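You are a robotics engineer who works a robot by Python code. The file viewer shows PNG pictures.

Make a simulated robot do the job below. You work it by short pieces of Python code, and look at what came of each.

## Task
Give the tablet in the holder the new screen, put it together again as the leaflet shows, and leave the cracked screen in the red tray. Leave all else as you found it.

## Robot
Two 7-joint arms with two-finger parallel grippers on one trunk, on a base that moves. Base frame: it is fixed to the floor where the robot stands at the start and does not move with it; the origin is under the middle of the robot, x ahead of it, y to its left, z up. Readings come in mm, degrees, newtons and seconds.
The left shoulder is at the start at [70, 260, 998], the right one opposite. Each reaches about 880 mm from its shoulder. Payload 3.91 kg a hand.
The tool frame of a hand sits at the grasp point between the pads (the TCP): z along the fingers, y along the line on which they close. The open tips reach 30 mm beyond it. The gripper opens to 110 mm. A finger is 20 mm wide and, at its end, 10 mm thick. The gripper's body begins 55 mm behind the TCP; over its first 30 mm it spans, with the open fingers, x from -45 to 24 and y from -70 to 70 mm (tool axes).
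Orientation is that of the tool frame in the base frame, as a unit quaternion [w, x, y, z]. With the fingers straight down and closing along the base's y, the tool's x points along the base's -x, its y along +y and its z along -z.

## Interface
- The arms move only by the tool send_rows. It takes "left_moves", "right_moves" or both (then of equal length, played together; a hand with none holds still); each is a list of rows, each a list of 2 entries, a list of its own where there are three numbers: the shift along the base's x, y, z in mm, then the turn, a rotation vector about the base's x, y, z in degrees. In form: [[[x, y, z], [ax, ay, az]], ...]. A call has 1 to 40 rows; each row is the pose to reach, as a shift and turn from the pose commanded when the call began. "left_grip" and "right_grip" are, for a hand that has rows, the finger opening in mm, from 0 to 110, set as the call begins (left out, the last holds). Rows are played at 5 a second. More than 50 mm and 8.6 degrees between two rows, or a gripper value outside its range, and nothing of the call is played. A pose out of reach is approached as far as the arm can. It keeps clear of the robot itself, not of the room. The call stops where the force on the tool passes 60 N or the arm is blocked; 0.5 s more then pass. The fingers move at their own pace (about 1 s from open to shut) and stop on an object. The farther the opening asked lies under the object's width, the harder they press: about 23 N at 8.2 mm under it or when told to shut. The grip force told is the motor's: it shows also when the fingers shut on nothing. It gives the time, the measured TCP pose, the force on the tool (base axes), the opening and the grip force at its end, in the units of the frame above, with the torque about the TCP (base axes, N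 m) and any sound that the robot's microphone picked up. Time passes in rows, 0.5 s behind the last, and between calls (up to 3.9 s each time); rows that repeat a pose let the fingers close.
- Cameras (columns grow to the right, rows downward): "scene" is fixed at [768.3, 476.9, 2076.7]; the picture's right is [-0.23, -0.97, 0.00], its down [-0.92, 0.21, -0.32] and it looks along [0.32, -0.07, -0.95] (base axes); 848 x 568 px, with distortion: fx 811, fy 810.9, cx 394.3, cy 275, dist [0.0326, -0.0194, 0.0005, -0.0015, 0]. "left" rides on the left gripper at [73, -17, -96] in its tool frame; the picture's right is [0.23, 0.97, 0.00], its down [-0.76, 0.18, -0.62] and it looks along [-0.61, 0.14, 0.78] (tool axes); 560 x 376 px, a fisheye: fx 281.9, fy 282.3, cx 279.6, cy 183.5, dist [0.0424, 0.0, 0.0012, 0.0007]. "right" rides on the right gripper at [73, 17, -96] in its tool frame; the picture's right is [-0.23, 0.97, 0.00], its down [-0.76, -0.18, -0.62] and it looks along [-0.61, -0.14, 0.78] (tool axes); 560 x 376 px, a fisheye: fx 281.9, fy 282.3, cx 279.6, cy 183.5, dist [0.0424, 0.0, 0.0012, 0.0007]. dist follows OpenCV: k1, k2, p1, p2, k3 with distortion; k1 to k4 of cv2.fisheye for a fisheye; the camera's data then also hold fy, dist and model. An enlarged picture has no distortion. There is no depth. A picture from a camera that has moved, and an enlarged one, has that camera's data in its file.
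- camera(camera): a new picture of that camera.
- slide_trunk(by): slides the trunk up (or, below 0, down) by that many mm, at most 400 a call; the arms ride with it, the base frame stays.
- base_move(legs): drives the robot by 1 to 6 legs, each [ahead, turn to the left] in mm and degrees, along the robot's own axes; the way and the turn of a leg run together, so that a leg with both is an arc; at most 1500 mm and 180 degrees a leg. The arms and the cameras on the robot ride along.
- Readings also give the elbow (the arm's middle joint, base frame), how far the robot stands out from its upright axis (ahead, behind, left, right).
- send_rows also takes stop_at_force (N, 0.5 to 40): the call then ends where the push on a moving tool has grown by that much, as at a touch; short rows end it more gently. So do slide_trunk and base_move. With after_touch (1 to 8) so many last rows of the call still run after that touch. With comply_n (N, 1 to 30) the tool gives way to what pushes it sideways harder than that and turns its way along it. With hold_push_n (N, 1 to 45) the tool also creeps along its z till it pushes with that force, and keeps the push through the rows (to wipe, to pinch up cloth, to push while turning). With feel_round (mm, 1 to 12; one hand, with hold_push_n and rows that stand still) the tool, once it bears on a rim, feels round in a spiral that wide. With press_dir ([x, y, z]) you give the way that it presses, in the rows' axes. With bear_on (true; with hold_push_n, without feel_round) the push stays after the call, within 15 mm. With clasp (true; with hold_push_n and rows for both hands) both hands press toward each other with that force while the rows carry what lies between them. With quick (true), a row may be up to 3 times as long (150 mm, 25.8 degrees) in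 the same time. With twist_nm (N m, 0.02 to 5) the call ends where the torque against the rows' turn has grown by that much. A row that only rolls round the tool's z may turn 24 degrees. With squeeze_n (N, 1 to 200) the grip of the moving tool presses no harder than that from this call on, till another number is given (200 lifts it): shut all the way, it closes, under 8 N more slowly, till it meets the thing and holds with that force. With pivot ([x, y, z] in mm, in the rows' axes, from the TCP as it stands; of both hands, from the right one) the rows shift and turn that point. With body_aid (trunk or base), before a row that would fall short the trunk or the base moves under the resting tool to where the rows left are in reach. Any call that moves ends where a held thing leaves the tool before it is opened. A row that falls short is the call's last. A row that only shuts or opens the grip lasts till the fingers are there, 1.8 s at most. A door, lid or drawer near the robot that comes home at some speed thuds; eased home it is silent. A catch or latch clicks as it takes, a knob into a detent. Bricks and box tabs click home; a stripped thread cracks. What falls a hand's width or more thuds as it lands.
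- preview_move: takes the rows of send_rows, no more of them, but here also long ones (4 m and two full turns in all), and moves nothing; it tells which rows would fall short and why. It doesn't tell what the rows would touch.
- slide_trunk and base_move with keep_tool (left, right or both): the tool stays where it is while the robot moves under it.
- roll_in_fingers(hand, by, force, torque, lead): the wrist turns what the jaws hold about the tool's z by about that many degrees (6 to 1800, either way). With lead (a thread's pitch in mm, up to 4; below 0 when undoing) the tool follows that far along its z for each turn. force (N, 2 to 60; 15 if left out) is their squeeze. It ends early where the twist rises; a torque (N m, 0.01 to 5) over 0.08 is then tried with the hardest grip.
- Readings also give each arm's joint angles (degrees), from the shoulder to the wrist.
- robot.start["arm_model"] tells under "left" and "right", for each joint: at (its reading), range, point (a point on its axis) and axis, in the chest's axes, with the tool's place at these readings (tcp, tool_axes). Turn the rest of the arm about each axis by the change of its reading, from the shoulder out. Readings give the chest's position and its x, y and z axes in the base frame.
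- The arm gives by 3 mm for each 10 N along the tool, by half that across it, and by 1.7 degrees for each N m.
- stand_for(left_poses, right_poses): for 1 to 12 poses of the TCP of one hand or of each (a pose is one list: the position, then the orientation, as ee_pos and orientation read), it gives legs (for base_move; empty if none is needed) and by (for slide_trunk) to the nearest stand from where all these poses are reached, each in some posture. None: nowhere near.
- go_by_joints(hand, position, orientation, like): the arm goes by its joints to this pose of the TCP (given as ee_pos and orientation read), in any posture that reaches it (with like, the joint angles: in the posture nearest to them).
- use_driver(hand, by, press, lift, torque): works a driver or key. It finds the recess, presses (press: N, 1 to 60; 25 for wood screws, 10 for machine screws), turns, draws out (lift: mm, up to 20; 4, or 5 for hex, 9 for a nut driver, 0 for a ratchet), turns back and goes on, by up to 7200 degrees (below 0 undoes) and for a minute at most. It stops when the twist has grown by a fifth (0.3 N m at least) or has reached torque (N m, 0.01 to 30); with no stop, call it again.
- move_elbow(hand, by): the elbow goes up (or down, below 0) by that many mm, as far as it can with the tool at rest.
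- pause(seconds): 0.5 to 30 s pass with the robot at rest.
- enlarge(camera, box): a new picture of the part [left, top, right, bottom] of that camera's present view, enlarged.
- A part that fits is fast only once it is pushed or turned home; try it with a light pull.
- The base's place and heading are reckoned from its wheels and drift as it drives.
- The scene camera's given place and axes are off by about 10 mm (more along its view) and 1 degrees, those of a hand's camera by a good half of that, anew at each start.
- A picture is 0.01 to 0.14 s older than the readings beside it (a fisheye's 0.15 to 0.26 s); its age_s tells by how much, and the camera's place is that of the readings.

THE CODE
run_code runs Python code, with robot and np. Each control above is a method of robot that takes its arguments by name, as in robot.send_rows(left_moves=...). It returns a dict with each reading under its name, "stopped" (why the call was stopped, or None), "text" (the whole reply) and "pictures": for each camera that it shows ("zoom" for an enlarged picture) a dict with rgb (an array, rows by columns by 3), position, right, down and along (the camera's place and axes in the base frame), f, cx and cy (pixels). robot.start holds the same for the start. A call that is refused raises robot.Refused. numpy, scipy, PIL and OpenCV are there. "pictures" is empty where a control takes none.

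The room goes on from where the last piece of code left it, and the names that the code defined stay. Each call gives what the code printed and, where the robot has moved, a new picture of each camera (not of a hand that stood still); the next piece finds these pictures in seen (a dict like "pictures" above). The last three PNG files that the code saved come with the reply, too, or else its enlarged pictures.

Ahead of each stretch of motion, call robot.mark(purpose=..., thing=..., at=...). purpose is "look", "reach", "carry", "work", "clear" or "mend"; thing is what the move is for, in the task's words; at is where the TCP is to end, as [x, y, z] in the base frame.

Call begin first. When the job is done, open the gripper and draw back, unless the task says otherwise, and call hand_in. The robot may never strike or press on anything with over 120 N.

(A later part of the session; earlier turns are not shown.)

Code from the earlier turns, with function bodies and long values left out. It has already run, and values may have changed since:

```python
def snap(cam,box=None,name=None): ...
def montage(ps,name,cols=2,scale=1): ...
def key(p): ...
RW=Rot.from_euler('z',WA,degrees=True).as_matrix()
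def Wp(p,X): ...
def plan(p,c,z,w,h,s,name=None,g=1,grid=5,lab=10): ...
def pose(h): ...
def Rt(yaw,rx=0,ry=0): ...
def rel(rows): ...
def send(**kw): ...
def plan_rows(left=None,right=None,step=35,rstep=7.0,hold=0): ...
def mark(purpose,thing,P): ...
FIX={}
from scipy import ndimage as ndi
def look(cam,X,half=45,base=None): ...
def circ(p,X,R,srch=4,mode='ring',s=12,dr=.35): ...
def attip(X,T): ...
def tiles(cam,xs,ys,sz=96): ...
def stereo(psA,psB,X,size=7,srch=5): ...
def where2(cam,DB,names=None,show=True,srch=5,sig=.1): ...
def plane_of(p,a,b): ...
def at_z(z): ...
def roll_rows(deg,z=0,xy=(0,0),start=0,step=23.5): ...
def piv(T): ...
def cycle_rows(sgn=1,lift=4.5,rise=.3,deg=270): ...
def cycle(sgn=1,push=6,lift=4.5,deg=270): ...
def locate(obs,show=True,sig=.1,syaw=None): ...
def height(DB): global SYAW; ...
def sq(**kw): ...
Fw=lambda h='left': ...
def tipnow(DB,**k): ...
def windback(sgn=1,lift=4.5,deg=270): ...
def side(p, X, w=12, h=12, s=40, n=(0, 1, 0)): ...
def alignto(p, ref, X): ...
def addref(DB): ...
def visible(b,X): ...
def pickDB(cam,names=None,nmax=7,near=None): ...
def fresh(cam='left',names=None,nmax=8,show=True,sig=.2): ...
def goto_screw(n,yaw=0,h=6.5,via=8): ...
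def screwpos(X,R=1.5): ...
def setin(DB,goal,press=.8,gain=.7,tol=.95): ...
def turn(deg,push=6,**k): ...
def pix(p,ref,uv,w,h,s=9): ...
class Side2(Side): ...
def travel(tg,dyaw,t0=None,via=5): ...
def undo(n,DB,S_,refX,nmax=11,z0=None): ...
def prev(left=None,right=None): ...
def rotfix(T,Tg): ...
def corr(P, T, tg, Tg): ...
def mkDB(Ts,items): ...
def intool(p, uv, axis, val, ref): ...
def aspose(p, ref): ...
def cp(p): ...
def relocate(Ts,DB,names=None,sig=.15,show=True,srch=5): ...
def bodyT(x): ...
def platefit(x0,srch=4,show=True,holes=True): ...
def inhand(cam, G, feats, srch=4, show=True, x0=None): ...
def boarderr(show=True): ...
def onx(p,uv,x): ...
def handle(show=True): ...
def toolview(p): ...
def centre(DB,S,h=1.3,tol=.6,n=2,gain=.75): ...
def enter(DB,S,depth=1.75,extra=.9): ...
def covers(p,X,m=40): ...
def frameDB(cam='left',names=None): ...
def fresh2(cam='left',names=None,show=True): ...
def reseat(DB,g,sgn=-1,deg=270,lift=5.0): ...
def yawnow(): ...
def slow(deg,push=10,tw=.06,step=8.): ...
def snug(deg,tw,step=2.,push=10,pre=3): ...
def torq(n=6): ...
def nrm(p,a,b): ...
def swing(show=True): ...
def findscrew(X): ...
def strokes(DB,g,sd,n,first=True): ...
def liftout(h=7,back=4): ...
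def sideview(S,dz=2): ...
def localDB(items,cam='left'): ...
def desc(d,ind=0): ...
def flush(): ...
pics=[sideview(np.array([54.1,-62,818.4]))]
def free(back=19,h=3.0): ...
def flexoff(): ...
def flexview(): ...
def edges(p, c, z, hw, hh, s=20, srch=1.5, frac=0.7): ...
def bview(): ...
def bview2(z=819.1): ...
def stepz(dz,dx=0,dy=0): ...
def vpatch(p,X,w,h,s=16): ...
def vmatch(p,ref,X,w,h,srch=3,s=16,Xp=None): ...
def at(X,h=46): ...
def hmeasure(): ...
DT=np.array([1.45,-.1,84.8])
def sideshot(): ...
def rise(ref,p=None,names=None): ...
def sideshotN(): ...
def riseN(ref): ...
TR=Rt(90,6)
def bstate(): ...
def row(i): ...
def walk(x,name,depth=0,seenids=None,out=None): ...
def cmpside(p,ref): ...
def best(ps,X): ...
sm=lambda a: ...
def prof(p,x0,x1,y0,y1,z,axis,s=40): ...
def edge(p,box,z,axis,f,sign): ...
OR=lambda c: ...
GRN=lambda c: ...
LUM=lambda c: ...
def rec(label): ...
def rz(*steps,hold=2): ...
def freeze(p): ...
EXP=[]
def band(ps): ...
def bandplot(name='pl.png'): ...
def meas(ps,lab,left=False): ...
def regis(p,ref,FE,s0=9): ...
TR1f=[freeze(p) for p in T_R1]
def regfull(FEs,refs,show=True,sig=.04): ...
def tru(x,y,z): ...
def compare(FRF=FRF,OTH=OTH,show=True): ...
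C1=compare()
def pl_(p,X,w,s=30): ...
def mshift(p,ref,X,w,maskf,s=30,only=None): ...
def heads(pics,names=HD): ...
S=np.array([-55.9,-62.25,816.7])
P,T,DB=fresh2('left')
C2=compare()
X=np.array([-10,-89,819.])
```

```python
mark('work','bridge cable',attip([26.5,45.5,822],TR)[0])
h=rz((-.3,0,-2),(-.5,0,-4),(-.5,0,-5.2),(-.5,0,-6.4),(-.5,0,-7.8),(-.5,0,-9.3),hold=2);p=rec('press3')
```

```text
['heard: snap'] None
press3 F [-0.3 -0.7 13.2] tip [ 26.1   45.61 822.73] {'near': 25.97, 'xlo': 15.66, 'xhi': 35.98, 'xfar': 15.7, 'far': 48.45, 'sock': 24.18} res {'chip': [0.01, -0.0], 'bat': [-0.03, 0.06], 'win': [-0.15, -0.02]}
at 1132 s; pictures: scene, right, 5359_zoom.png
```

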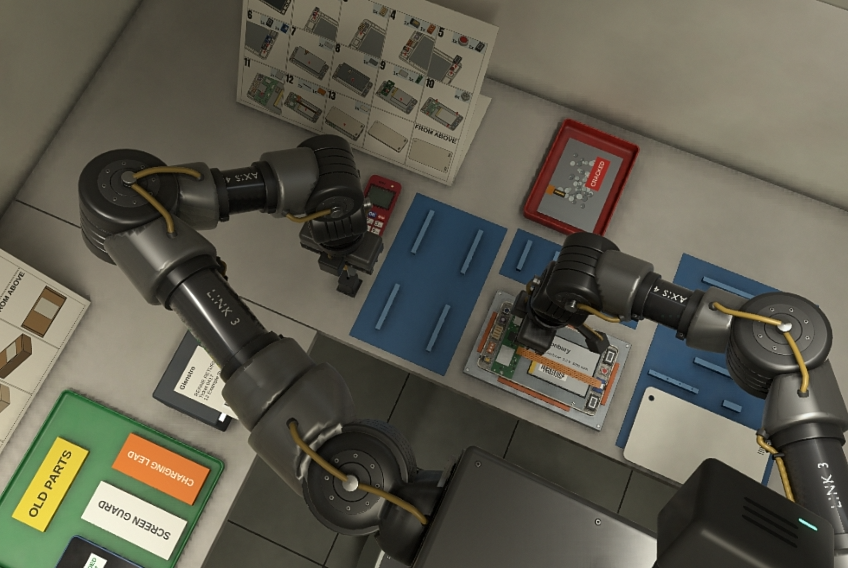

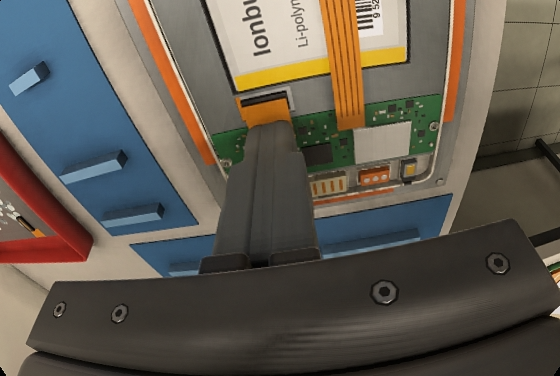

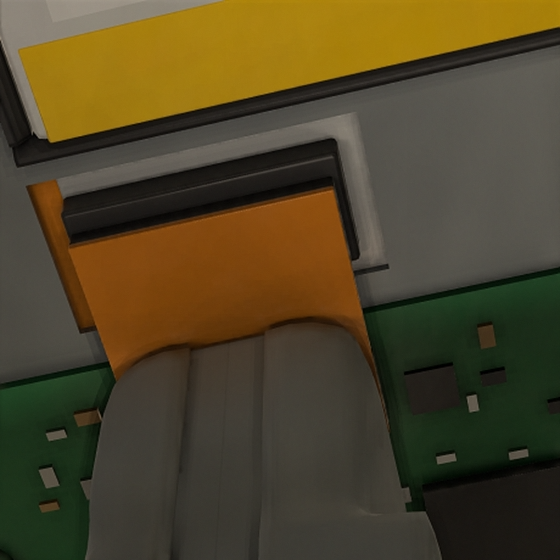

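```python
mark('clear','bridge cable',pose('right')[0]+[0,0,50])
r=send(right_moves=rel([[[0,0,49]],[[0,0,55]],[[0,0,55]]]))
p=rec('quick')
```

```text
t 1133.2 stopped: None ["right joints allow a turn about the tool's z of: [80.0, -270.0]"]
right P [ 27.24  47.25 898.1 ] ypr [90.09  5.84 -0.12] F [ 0.14  0.48 -0.4 ] M [-0.   -0.03  0.  ] w 0.3 gf 18.0 q [83, -21, -103, 74, -72, -4, 93]
quick F [ 0.1  0.5 -0.4] tip [ 25.62  46.33 870.49] {'near': 26.13, 'xlo': 15.69, 'xhi': 35.97, 'xfar': 15.82, 'far': 48.53, 'sock': 23.48} res {'chip': [0.02, 0.06], 'bat': [0.06, 0.13], 'win': [-0.13, -0.38]}
at 1133 s; pictures: scene, right, 5364_zoom.png
```

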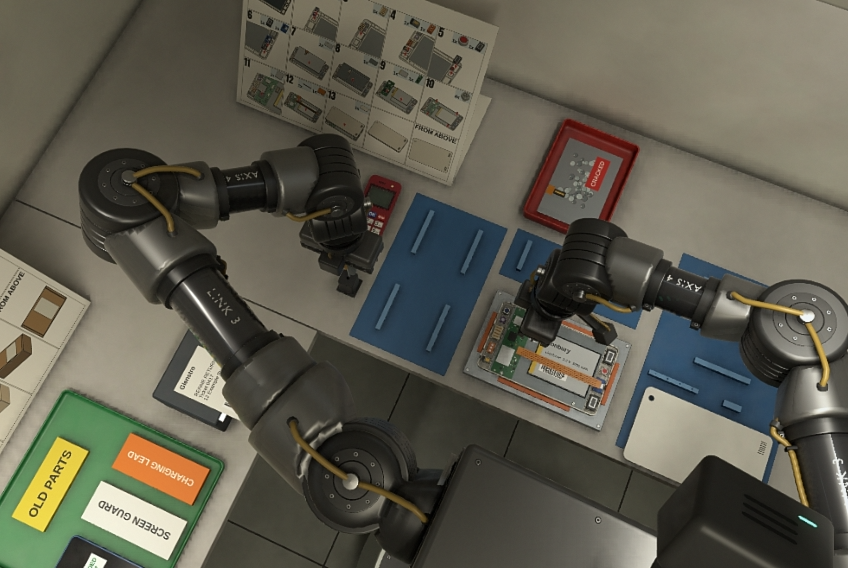

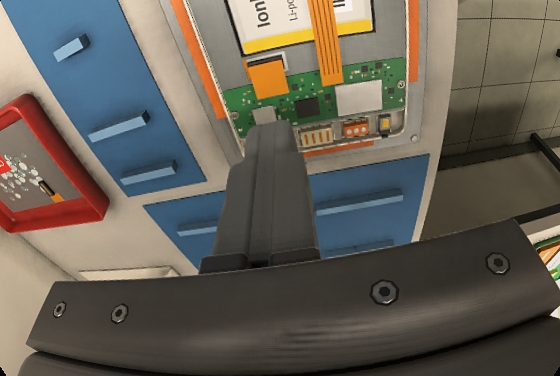

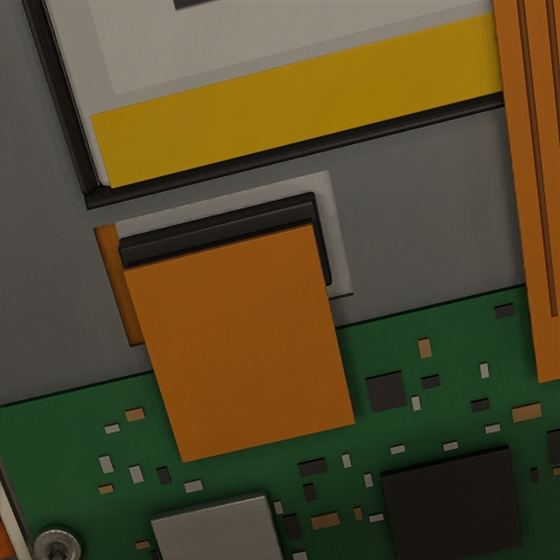

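```python
Tg=Rt(299);SFL=np.array([54.8,57.5,817.7]);Pg=SFL+[0,0,4.5]-Tg@DT
P,T=pose('left');PR,TRn=pose('right')
Lw=[(P+[6,-40,2],Rt(192)),(Pg+[-5,25,14],Rt(292)),(Pg,Tg,12)]
Rw=[(PR+[-4,-60,2],Rt(90,10)),(np.array([3.5,-287,900.5]),Rt(90,25))]
kw=plan_rows(Lw,Rw,hold=2);print(len(kw['left_moves']),robot.preview_move(**kw)['text'][:300])
dl=[np.linalg.norm((P+np.array(a[0])@RW)-(PR+np.array(b[0])@RW)) for a,b in zip(kw['left_moves'],kw['right_moves'])];print(np.round(dl))
mark('mend','far-left screw',Pg)
r=send(**kw,right_grip=84)
CAND=[('t1',[22,-8,819.2],(12,22)),('t2',[6,-55,819.2],(8,20)),('chips',[44,47,816.8],10),('chipsN',[-44,47,816.8],10),('chipsM',[7,47,816.9],10),('bar',[-22,-30,819.2],8),('rimFR',[37.5,-76,816],7),('rimNR',[-38,-76,816],7),('rimNL',[-38,21,816.5],7),('pinF',[54,70.5,817],6),('pinN',[-55,70.5,817],6)]
def sight(S0):
    global DB,S
    P,T,DB=fresh2('left',show=False)
    for n,v in localDB([c for c in CAND if np.hypot(*(np.array(c[1])-S0)[:2])>11]).items():DB[n]=v
    p=snap('left',[235,45,325,135]);a=circ(p,S0,1.5,1.8,'dark');b=circ(p,S0,2.6,1.8,'light')
    S=b[2].copy() if a[1]<.5 else (a[2]+b[2])/2
    print(list(DB),'dark',round(a[1],2),a[2][:2],'light',round(b[1],2),b[2][:2],'tip-screw',P+T@DT-S,'yaw %.0f'%yawnow());pics(S0,p);return P+T@DT
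def pics(S0,p=None,extra=[]):
    p=p or snap('left',[235,45,325,135]);FIX.pop(key(snap('right')),None);q=freeze(look('right',S0,14))
    montage([plan(p,S[:2],S0[2],14,14,36,None,.7,1,5)]+[side(e,S0+[0,0,2],14,14,36) for e in extra+[q]],'q1.png',2+len(extra));return q
t=sight(SFL)
```

```text
22 every row is in reach
[298. 292. 292. 294. 296. 298. 300. 302. 305. 307. 310. 313. 316. 319. 322. 325. 328. 336. 343. 347. 347. 347.]
t 1137.7 stopped: None ["left joints allow a turn about the tool's z of: [300.0, -50.0]", "right joints allow a turn about the tool's z of: [100.0, -240.0]"]
left P [ 56.99  57.62 908.8 ] ypr [-61.47  -0.16  -0.2 ] F [-0.36  0.48 -0.3 ] M [-0.01  0.   -0.02] w 13.3 gf 22.9 q [93, 24, -113, 115, -69, -7, 120]
right P [   1.35 -290.89  904.5 ] ypr [89.95 24.89  0.09] F [-1.09 -1.05 -0.6 ] M [-0.    0.02  0.  ] w 83.5 gf 0.0 q [79, 47, -101, 124, -54, -9, 69]
['purple', 'cam', 'spkN', 'usb', 't1', 't2', 'chips', 'chipsN', 'chipsM', 'bar', 'rimNR', 'rimNL', 'pinF'] dark 0.68 [54.31 57.79] light 0.77 [54.15 57.91] tip-screw [ 1.56 -0.12  6.23] yaw 299
at 1138 s; pictures: scene, right, left, q1.png
```

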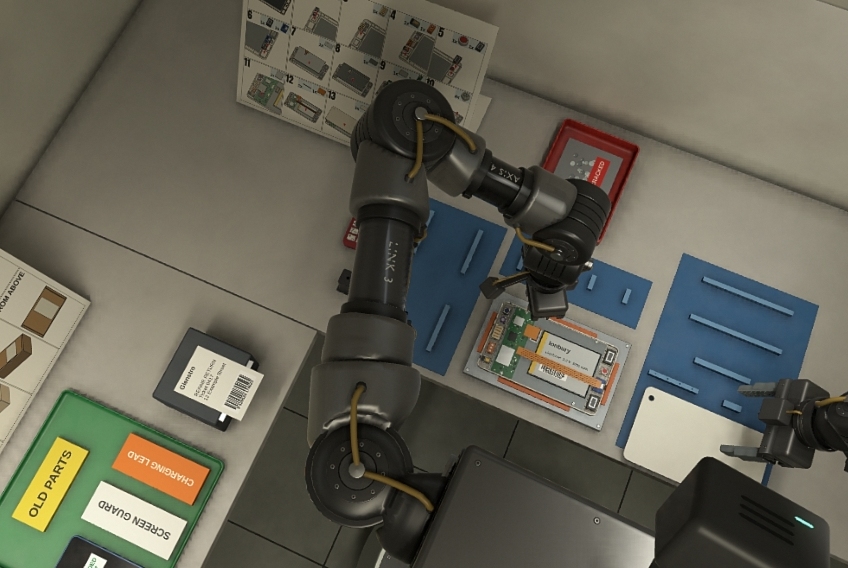

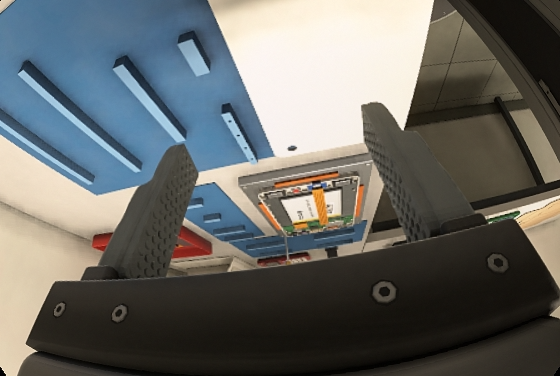

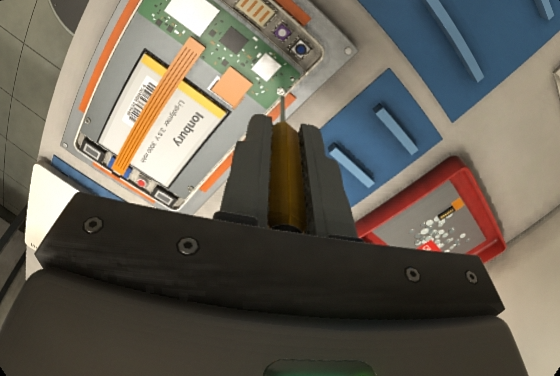

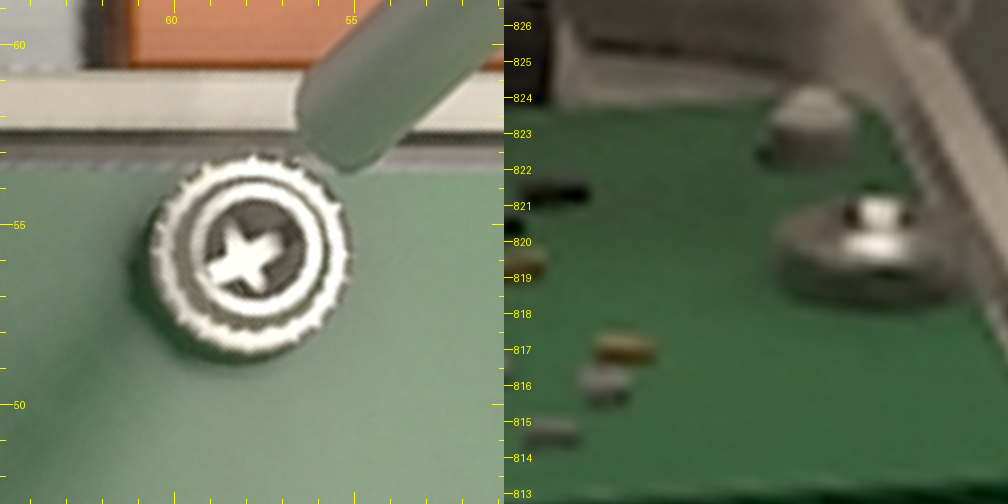

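```python
SOFF=np.array([2.8,0,1.2])
def pics(S0,p=None,extra=[]):
    p=p or snap('left',[235,45,325,135]);FIX.pop(key(snap('right')),None);q=freeze(look('right',S0,14))
    montage([plan(p,S[:2],S0[2],14,14,36,None,.7,1,5)]+[side(e,S0+SOFF+[0,0,2],16,14,36) for e in extra+[q]],'q1.png',2+len(extra));return q
def setin(S0):
    t=centre(DB,S,h=1.5,tol=.7,n=3,gain=.65)
    if np.hypot(*(t-S)[:2])<.8:t=enter(DB,S,depth=1.0);swing()
    return pics(S0)
QA=setin(SFL)
```

```text
tip-screw [ 1.57 -0.15  6.21]
  tip-screw [-0.37  0.34  1.34]
  in: tip-screw [-0.25  0.18 -0.42] F [-0.16 -0.12  3.2 ]
  cap moved [-0.01 -0.07] 0.95
at 1139 s; pictures: scene, left, q1.png
```

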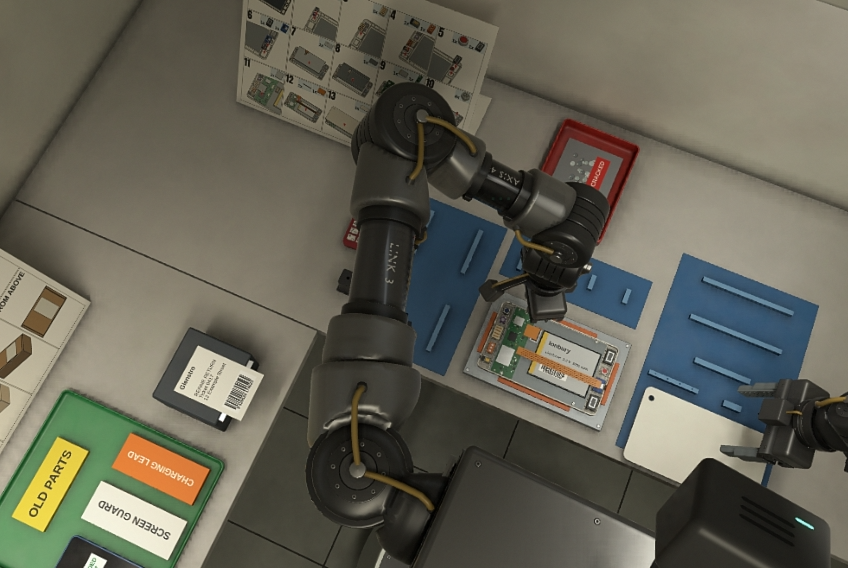

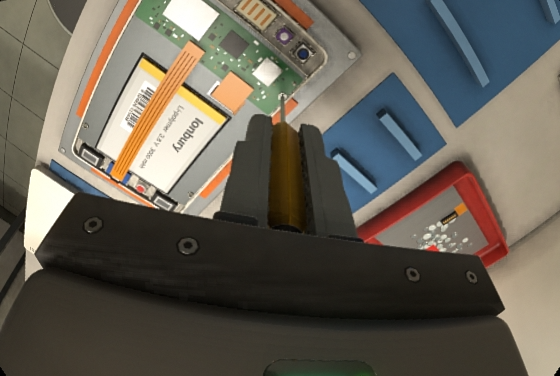

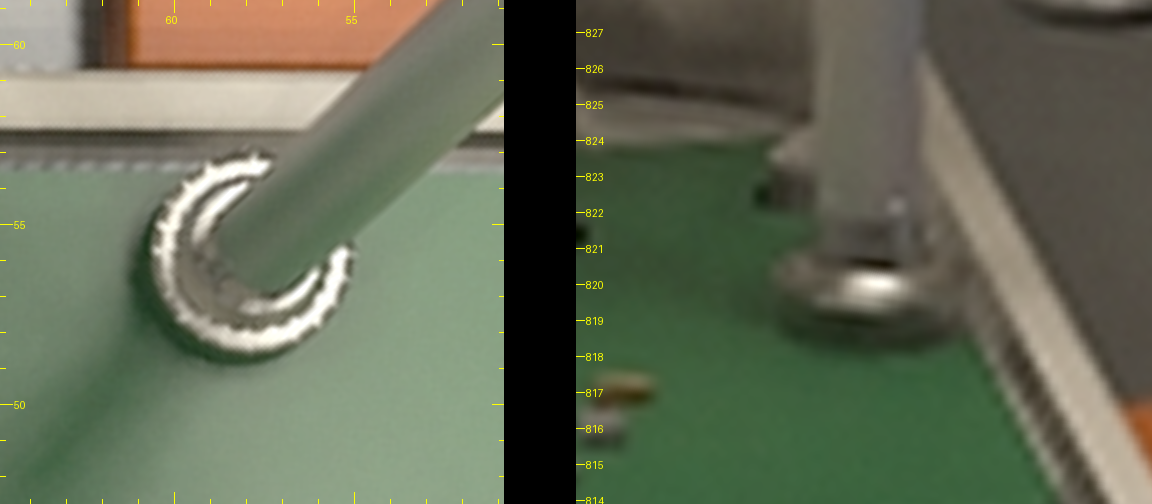

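```python
mark('work','far-left screw',pose('left')[0])
r=snug(-172,.16,step=10,push=10,pre=2);print(yawnow());swing()
QB=pics(SFL,extra=[QA])
```

```text
['heard: pop'] None
 | snug turned 171.5 F [-1.02  0.37  7.4 ] M [0.09, -0.01, 0.07] w 13.3 t 1144.1
126.88624132083396
  cap moved [-0.03 -0.08] 0.93
at 1144 s; pictures: scene, left, q1.png
```

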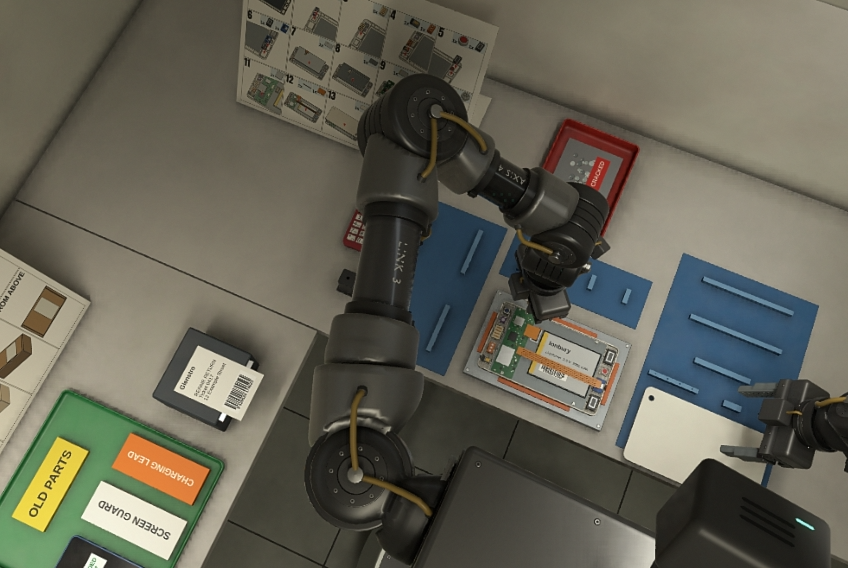

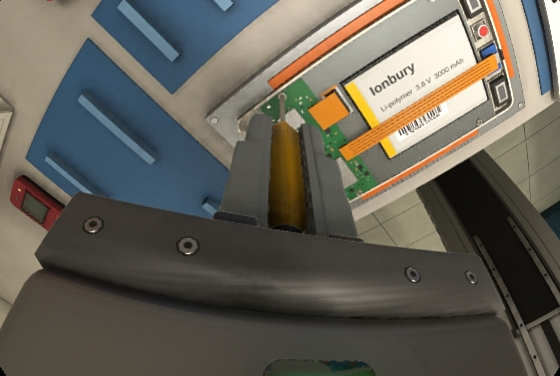

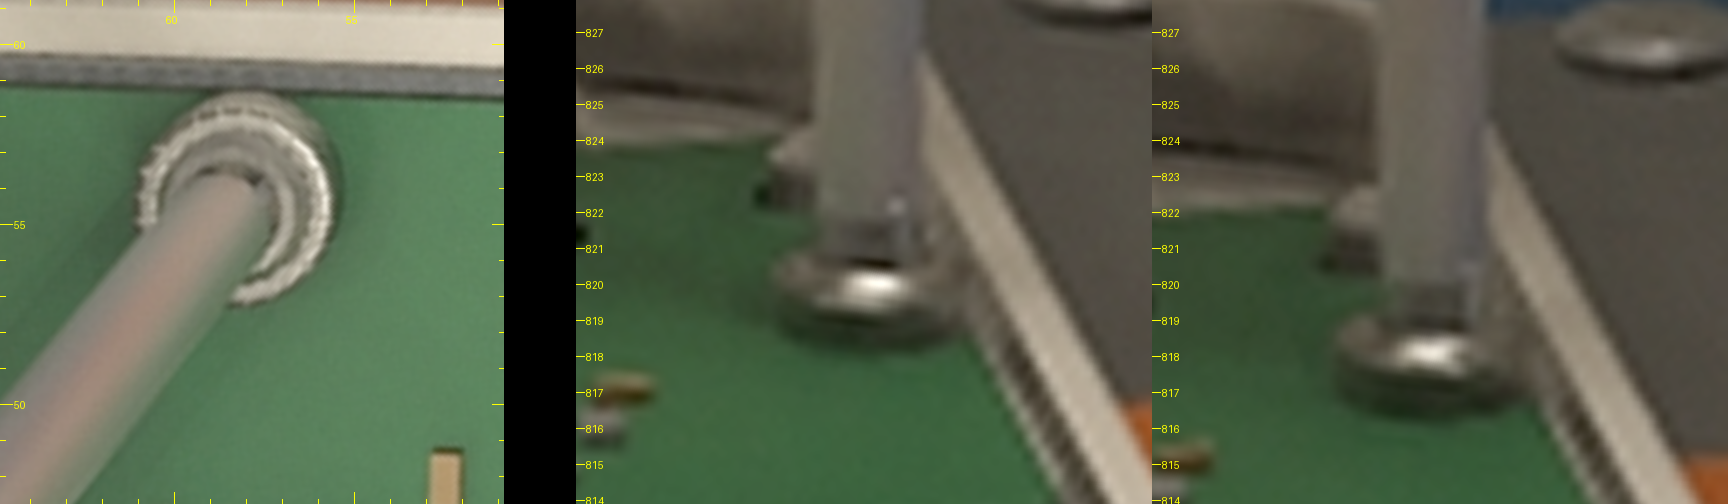

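```python
mark('clear','far-left screw',pose('left')[0]+[0,0,6])
free(21,4.2);print(yawnow())
P,T,D_=fresh2('left');print(P+T@DT)
QC=pics(SFL,extra=[QB])
```

```text
cap moved [-0.03 -0.07] 0.95
[ 1.03  0.63 -0.1 ]
147.68413708243716
left TCP [ 54.23  58.25 903.64] ypr [147.63  -0.23   0.23] tip [ 54.11  58.13 873.64] corr [-0.    0.03  0.04 -0.25 -0.39  0.06] res [0.11 0.12]
  ncc {'spkF': 0.98, 'spkN': 0.97, 'red': 0.35}
[ 55.17  57.21 818.84]
at 1146 s; pictures: scene, left, q1.png
```

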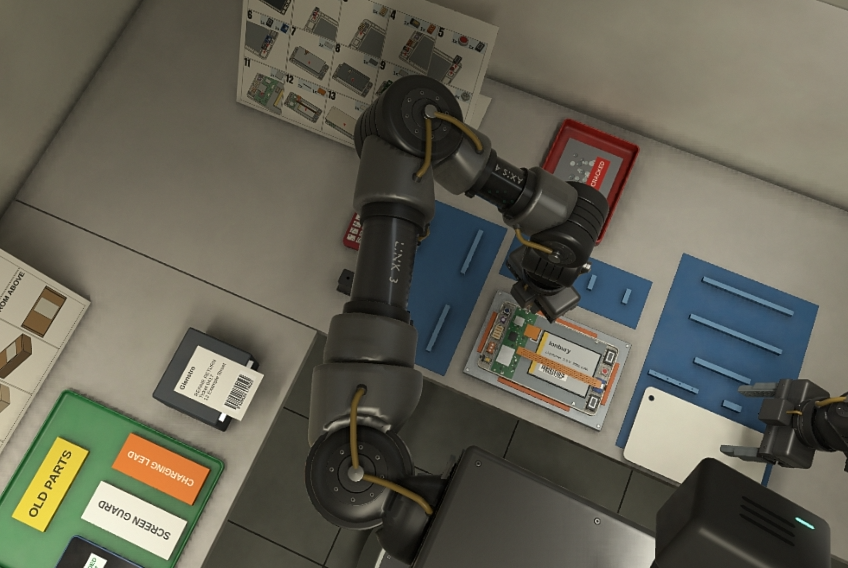

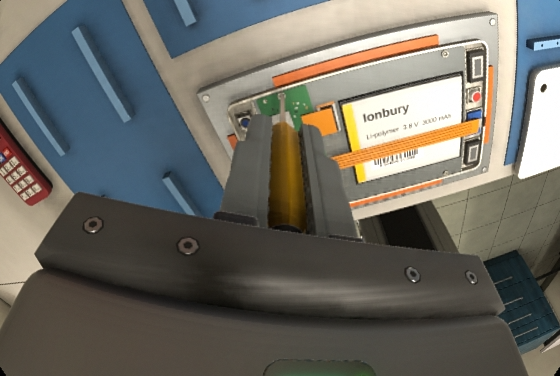

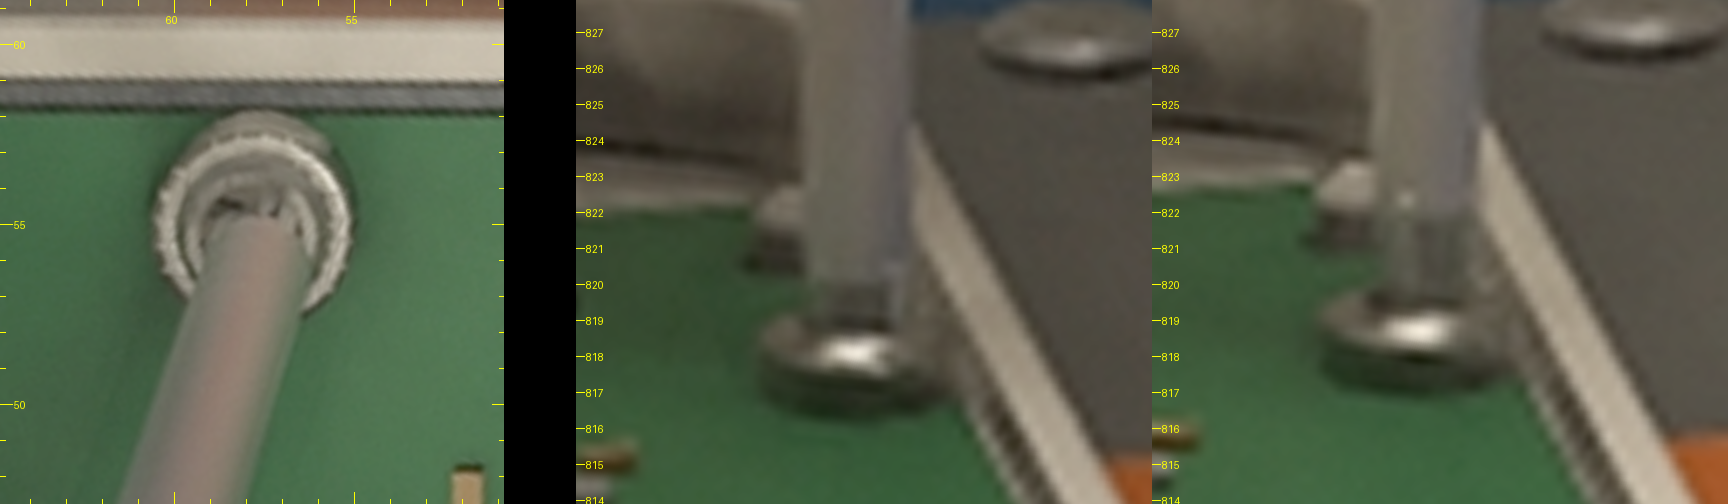

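```python
mark('clear','far-left screw',pose('left')[0]+[0,0,10])
sq(left_moves=rel([[[0,0,1.5]],[[0,0,4.5]],[[0,0,9]]]));print(Fw())
P,T=pose('left');PR,TRn=pose('right')
X=np.array([26.3,46,826.5])
Lw=[(P+[-4,25,14],None),(np.array([0,285,935.]),Rt(215))]
Rw=[attip([22,15,842],Rt(90,9)),attip(X+[0,1.5,0],TR)+(12,)]
kw=plan_rows(Lw,Rw,hold=1);print(len(kw['left_moves']),robot.preview_move(**kw)['text'][:300])
dl=[np.linalg.norm((P+np.array(a[0])@RW)-(PR+np.array(b[0])@RW)) for a,b in zip(kw['left_moves'],kw['right_moves'])];print(np.round(dl))
```

```text
[-0.79 -0.95 -0.7 ]
14 every row is in reach
[347. 335. 319. 304. 288. 273. 258. 243. 229. 231. 240. 250. 255. 255.]
at 1147 s; pictures: scene, left
```

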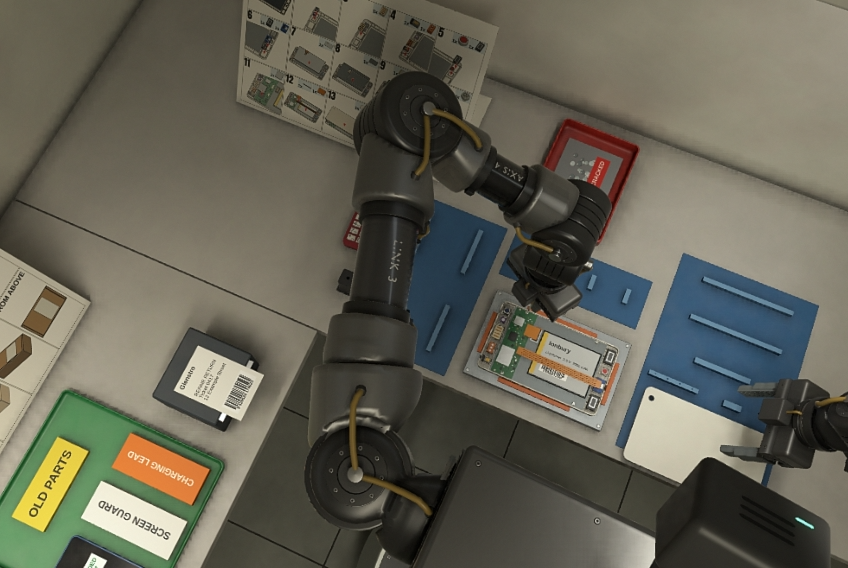

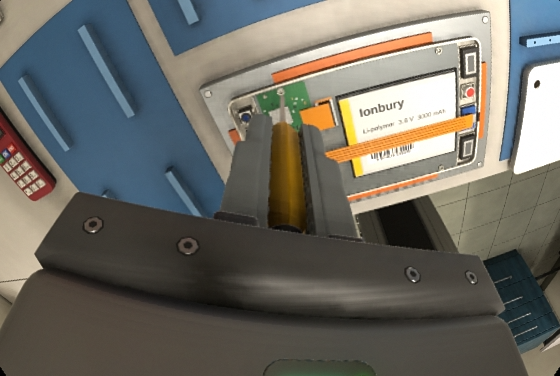

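```python
mark('reach','bridge cable',attip(X,TR)[0])
r=send(**kw,right_grip=0);p=rec('hover4')
```

```text
t 1150.0 stopped: None ["left joints allow a turn about the tool's z of: [180.0, -160.0]", "right joints allow a turn about the tool's z of: [90.0, -270.0]"]
left P [ -0.01 286.94 934.  ] ypr [-145.2    -0.11    0.35] F [-1.3  -0.09 -0.6 ] M [0.   0.   0.02] w 13.3 gf 23.1 q [103, 62, -123, 127, -69, -8, 9]
right P [ 29.54  44.47 859.1 ] ypr [90.09  6.05  0.03] F [-0.09 -1.06  0.3 ] M [-0.02 -0.01  0.  ] w 0.0 gf 18.1 q [79, -21, -106, 70, -69, -6, 89]
hover4 F [-0.1 -1.1  0.3] tip [ 27.86  45.24 830.14] {'near': 26.06, 'xlo': 15.65, 'xhi': 36.04, 'xfar': 15.79, 'far': 48.52, 'sock': 24.21} res {'chip': [0.01, -0.03], 'bat': [0.03, 0.09], 'win': [-0.08, -0.04]}
at 1150 s; pictures: scene, right, left, 5488_zoom.png
```

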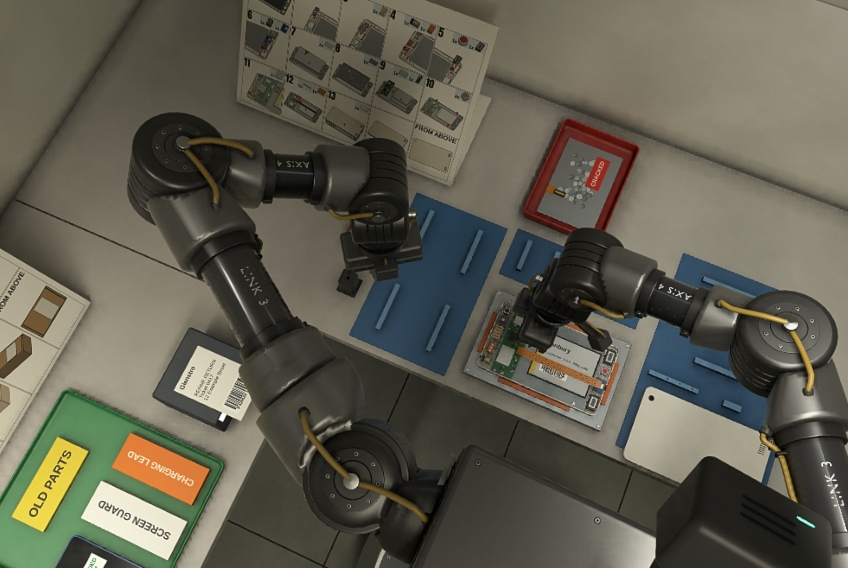

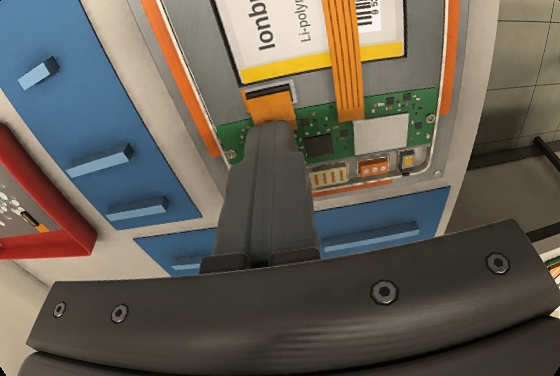

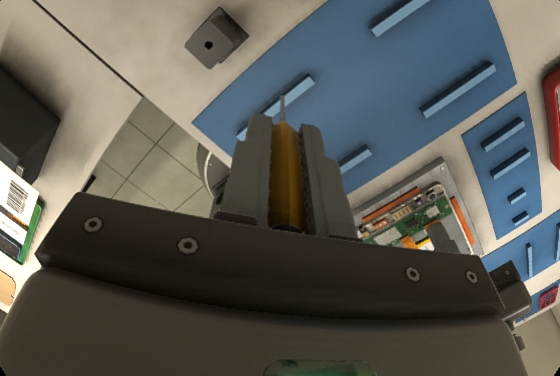

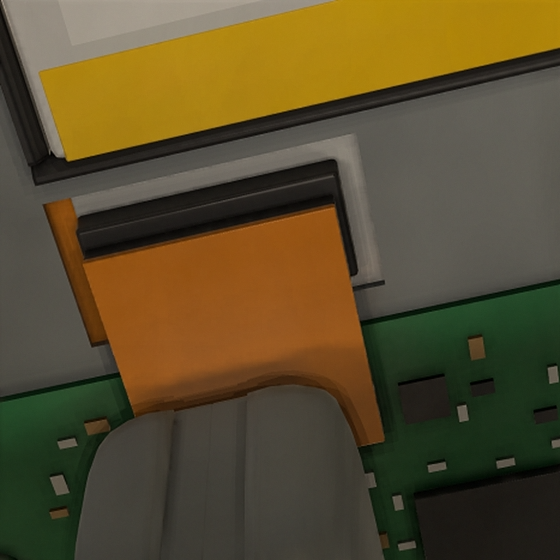

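```python
mark('work','bridge cable',attip([26.5,45.5,822],TR)[0])
rows=[(-.6,.1,-2.2),(-1.2,.3,-4.8),(-1.3,.3,-6.6),(-1.3,.3,-7.8),(-1.3,.3,-9),(-1.3,.3,-10.2),(-1.3,.3,-11.3),(-1.3,.3,-11.3),(-1.3,.3,-11.3),(-1.3,.3,-11.3),(-1.3,.3,-11.3),(-1.3,.3,38),(-1.3,.3,44),(-1.3,.3,44)]
r=send(right_moves=rel([[list(x)] for x in rows]));p=rec('quick4')
```

```text
t 1153.2 stopped: None ["right joints allow a turn about the tool's z of: [80.0, -270.0]"]
right P [ 26.1   44.42 902.6 ] ypr [90.09  6.05  0.03] F [-0.25  1.18  0.  ] M [-0.02  0.04  0.  ] w 0.0 gf 18.6 q [83, -20, -101, 75, -74, -4, 93]
quick4 F [-0.3  1.2  0. ] tip [ 24.17  44.91 873.97] {'near': 26.15, 'xlo': 15.63, 'xhi': 35.98, 'xfar': 15.79, 'far': 48.49, 'sock': 23.54} res {'chip': [0.02, 0.03], 'bat': [0.0, 0.17], 'win': [-0.28, -0.3]}
at 1153 s; pictures: scene, right, 5493_zoom.png
```

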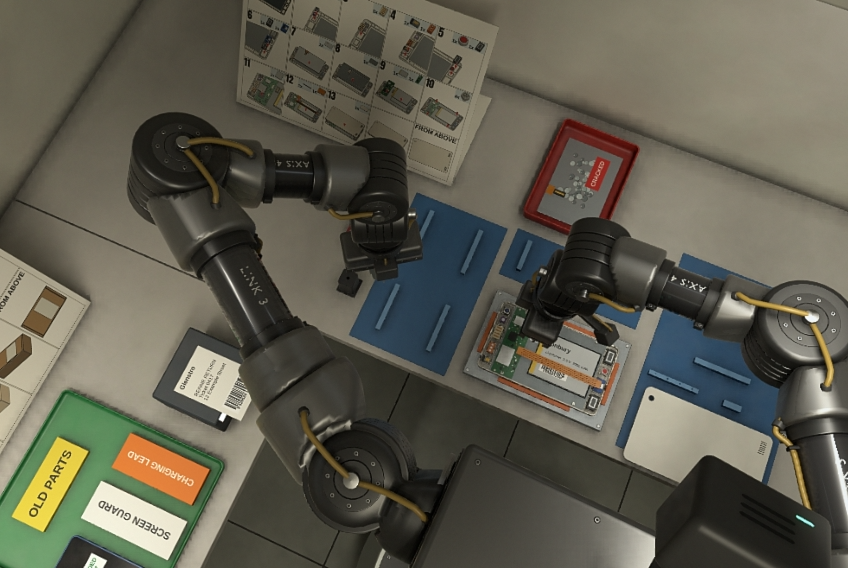

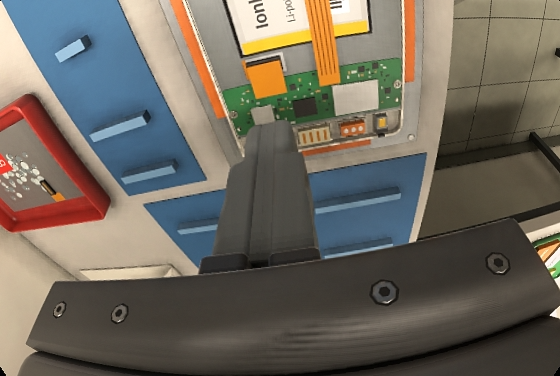

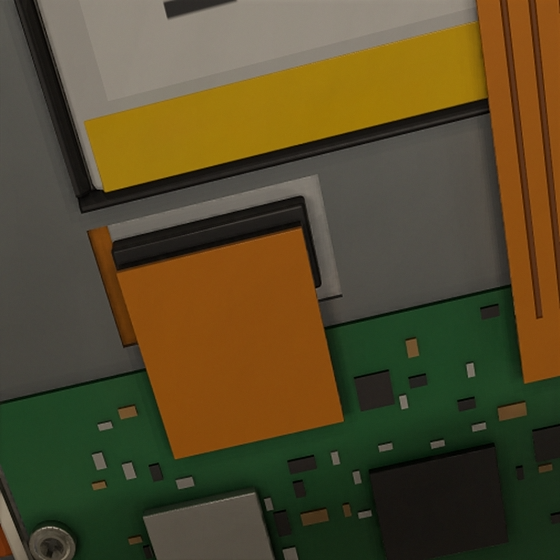

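```python
E={l:ps for l,ps,d,F in EXP}
E={l:freeze(ps) if ps.get('cam')!='fixed' else ps for l,ps in E.items()}
def fine(ps):
    o=cp(ps)['position']
    t,cc=prof(ps,18,33,22.5,28,819.7,'y');v=ndi.gaussian_filter1d(np.log(LUM(cc)+6),1.5);g=np.gradient(v)
    def pk(a,b,sg,arr):
        m=np.where((t>a)&(t<b))[0];i=m[(arr[m]*sg).argmax()];w=np.clip(arr[i-4:i+5]*sg-(arr[i]*sg-abs(arr[i]-np.median(arr[i-8:i+9]))*.8),0,None);return (t[i-4:i+5]*w).sum()/w.sum()
    top=pk(26.15,26.9,1,g);crease=pk(24.6,25.6,-1,g);hl=pk(23.3,24.4,1,v);sl=(26-o[1])/(o[2]-819)
    return top,crease,hl,sl
for l,ps in E.items():
    top,cr,hl,sl=fine(ps);print('%-8s slope %.3f top %.2f crease %.2f highlight %.2f  band/slope %.2f  exposed %.2f'%(l,sl,top,cr,hl,(top-cr)/sl,cr-hl))
```

```text
popped   slope 0.536 top 26.29 crease 25.10 highlight 23.72  band/slope 2.22  exposed 1.37
hover    slope 0.492 top 26.29 crease 25.19 highlight 23.84  band/slope 2.25  exposed 1.35
touch    slope 0.485 top 26.28 crease 25.19 highlight 23.83  band/slope 2.24  exposed 1.36
back     slope 0.489 top 26.29 crease 25.21 highlight 23.82  band/slope 2.21  exposed 1.39
r1       slope 0.486 top 26.27 crease 25.22 highlight 23.81  band/slope 2.15  exposed 1.41
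r2       slope 0.486 top 26.27 crease 25.22 highlight 23.81  band/slope 2.16  exposed 1.41
r3       slope 0.486 top 26.26 crease 25.22 highlight 23.80  band/slope 2.14  exposed 1.42
r4       slope 0.490 top 26.17 crease 24.71 highlight 23.80  band/slope 2.98  exposed 0.90
hover2   slope 0.500 top 26.17 crease 24.72 highlight 23.79  band/slope 2.88  exposed 0.93
press2   slope 0.501 top 26.26 crease 25.19 highlight 23.80  band/slope 2.14  exposed 1.40
free2    slope 0.489 top 26.18 crease 25.44 highlight 23.84  band/slope 1.52  exposed 1.59
press3   slope 0.512 top 26.26 crease 25.17 highlight 23.76  band/slope 2.12  exposed 1.41
quick    slope 0.353 top 26.23 crease 25.49 highlight 24.12  band/slope 2.10  exposed 1.36
hover4   slope 0.488 top 26.33 crease 25.24 highlight 23.88  band/slope 2.24  exposed 1.36
quick4   slope 0.358 top 26.26 crease 25.46 highlight 24.17  band/slope 2.23  exposed 1.29
at 1153 s; pictures: none, as the robot has not moved
```

```python
mark('work','bridge cable',attip([26.5,45.5,822],TR)[0])
h=rz((.6,0,-10),(1.5,.2,-28),(2,.4,-41),(2.2,.5,-47),(2.2,.5,-49.5),(2.2,.5,-51),(2.2,.5,-52.4),(2.2,.5,-53.8),(2.2,.5,-55),hold=2);p=rec('press5');print(fine(p))
```

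```text
['heard: snap'] None
press5 F [ 1.5 -0.2 12.7] tip [ 27.37  47.15 823.02] {'near': 25.92, 'xlo': 15.64, 'xhi': 36.02, 'xfar': 15.8, 'far': 48.48, 'sock': 24.19} res {'chip': [0.01, -0.02], 'bat': [0.04, 0.08], 'win': [-0.12, -0.02]}
(np.float64(26.207006755775158), np.float64(25.11027698239063), np.float64(23.814058992832386), np.float64(0.4999455591316771))
at 1156 s; pictures: scene, right, 5498_zoom.png
```

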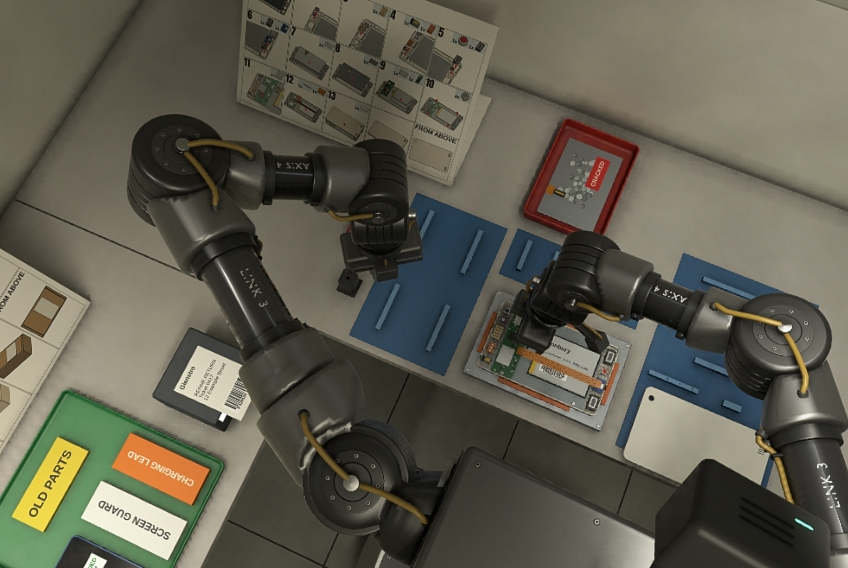

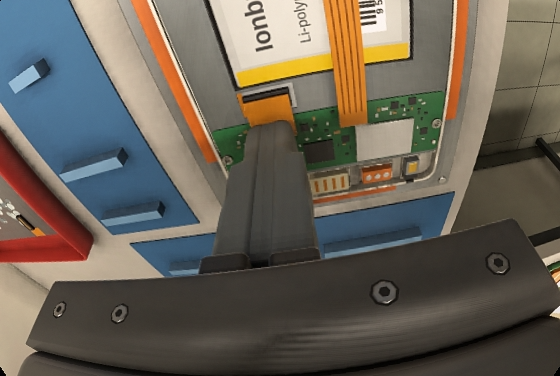

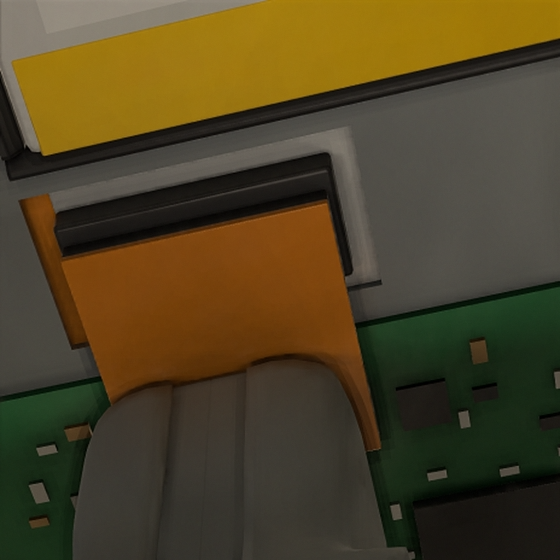

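```python
mark('clear','bridge cable',pose('right')[0]+[0,0,60])
r=send(right_moves=rel([[[0,0,85]],[[0,0,62]],[[0,0,62]]]),quick=True)
p=rec('quick5');t_=fine(p);print(t_,(t_[0]-t_[1])/t_[3])
```

```text
t 1156.6 stopped: None ["right joints allow a turn about the tool's z of: [80.0, -270.0]", 'heard: pop']
right P [ 26.04  46.86 904.3 ] ypr [90.09  6.   -0.07] F [ 0.7  -0.61 -0.3 ] M [ 0.04 -0.02 -0.02] w 0.0 gf 17.9 q [86, -21, -104, 76, -70, -1, 95]
quick5 F [ 0.7 -0.6 -0.3] tip [ 25.97  48.17 875.47] {'near': 26.2, 'xlo': 15.65, 'xhi': 36.01, 'xfar': 15.82, 'far': 48.52, 'sock': 23.79} res {'chip': [0.02, 0.04], 'bat': [0.06, 0.19], 'win': [-0.2, -0.37]}
(np.float64(26.289420056590924), np.float64(25.543773127981304), np.float64(24.235469657305377), np.float64(0.3340797194742987)) 2.2319431116110713
at 1157 s; pictures: scene, right, 5503_zoom.png
```

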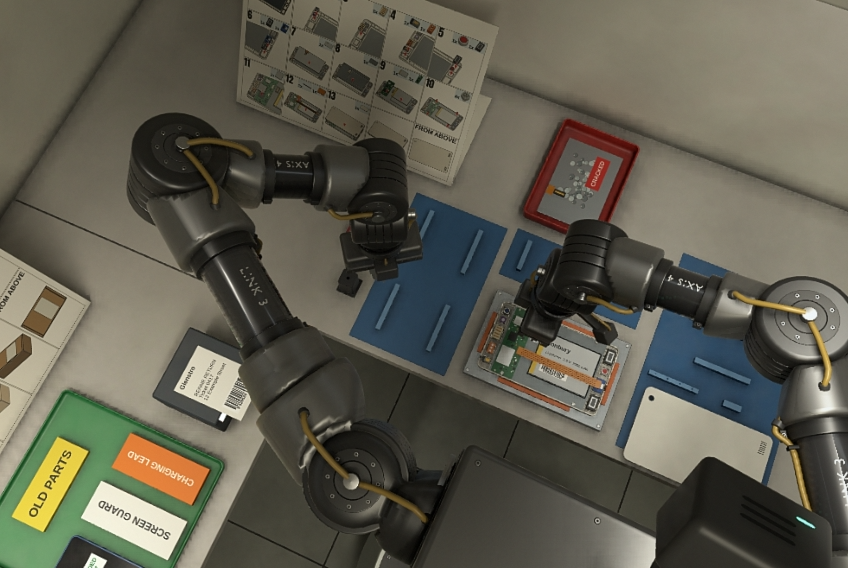

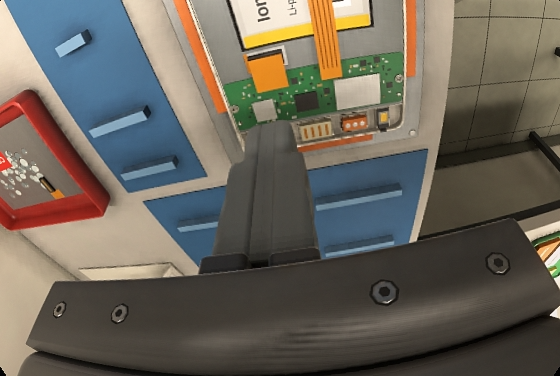

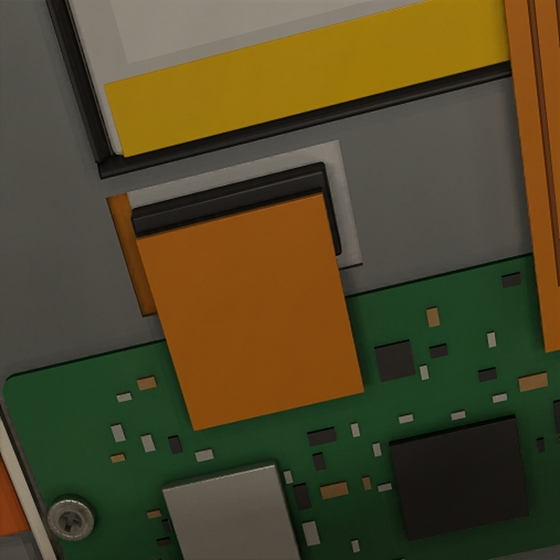

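```python
Tg=Rt(146);Pg=SFL+[-.5,0,4.2]-Tg@DT
P,T=pose('left');PR,TRn=pose('right')
Lw=[(P+[8,-35,0],Rt(207)),(Pg+[-5,25,13],Rt(150)),(Pg,Tg,12)]
Rw=[(PR+[-4,-60,0],Rt(90,10)),(np.array([3.5,-287,899]),Rt(90,25))]
kw=plan_rows(Lw,Rw,hold=2);print(len(kw['left_moves']),robot.preview_move(**kw)['text'][:300])
dl=[np.linalg.norm((P+np.array(a[0])@RW)-(PR+np.array(b[0])@RW)) for a,b in zip(kw['left_moves'],kw['right_moves'])];print(np.round(dl))
assert min(dl)>215
mark('mend','far-left screw',Pg)
r=send(**kw,right_grip=84)
SOFF=np.zeros(3)
t=sight(SFL)
```

```text
15 every row is in reach
[242. 243. 250. 257. 265. 273. 281. 289. 297. 305. 322. 340. 349. 349. 349.]
t 1159.9 stopped: None ["left joints allow a turn about the tool's z of: [140.0, -200.0]", "right joints allow a turn about the tool's z of: [100.0, -240.0]"]
left P [ 52.34  59.04 905.3 ] ypr [145.94   0.    -0.11] F [-0.06  0.08  0.2 ] M [-0.02  0.01 -0.03] w 13.3 gf 22.8 q [95, 22, -118, 116, -64, -7, -32]
right P [   6.25 -287.77  904.7 ] ypr [89.69 24.84 -0.07] F [-0.38 -0.16 -0.7 ] M [-0.02 -0.01  0.  ] w 83.7 gf 0.0 q [80, 46, -102, 123, -53, -8, 69]
['spkF', 'spkN', 'red', 't1', 't2', 'chips', 'bar', 'rimFR', 'rimNR', 'rimNL', 'pinF'] dark 0.34 [54.55 57.78] light 0.44 [54.74 57.63] tip-screw [-0.19  1.14  2.21] yaw 146
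at 1160 s; pictures: scene, right, left, q1.png
```

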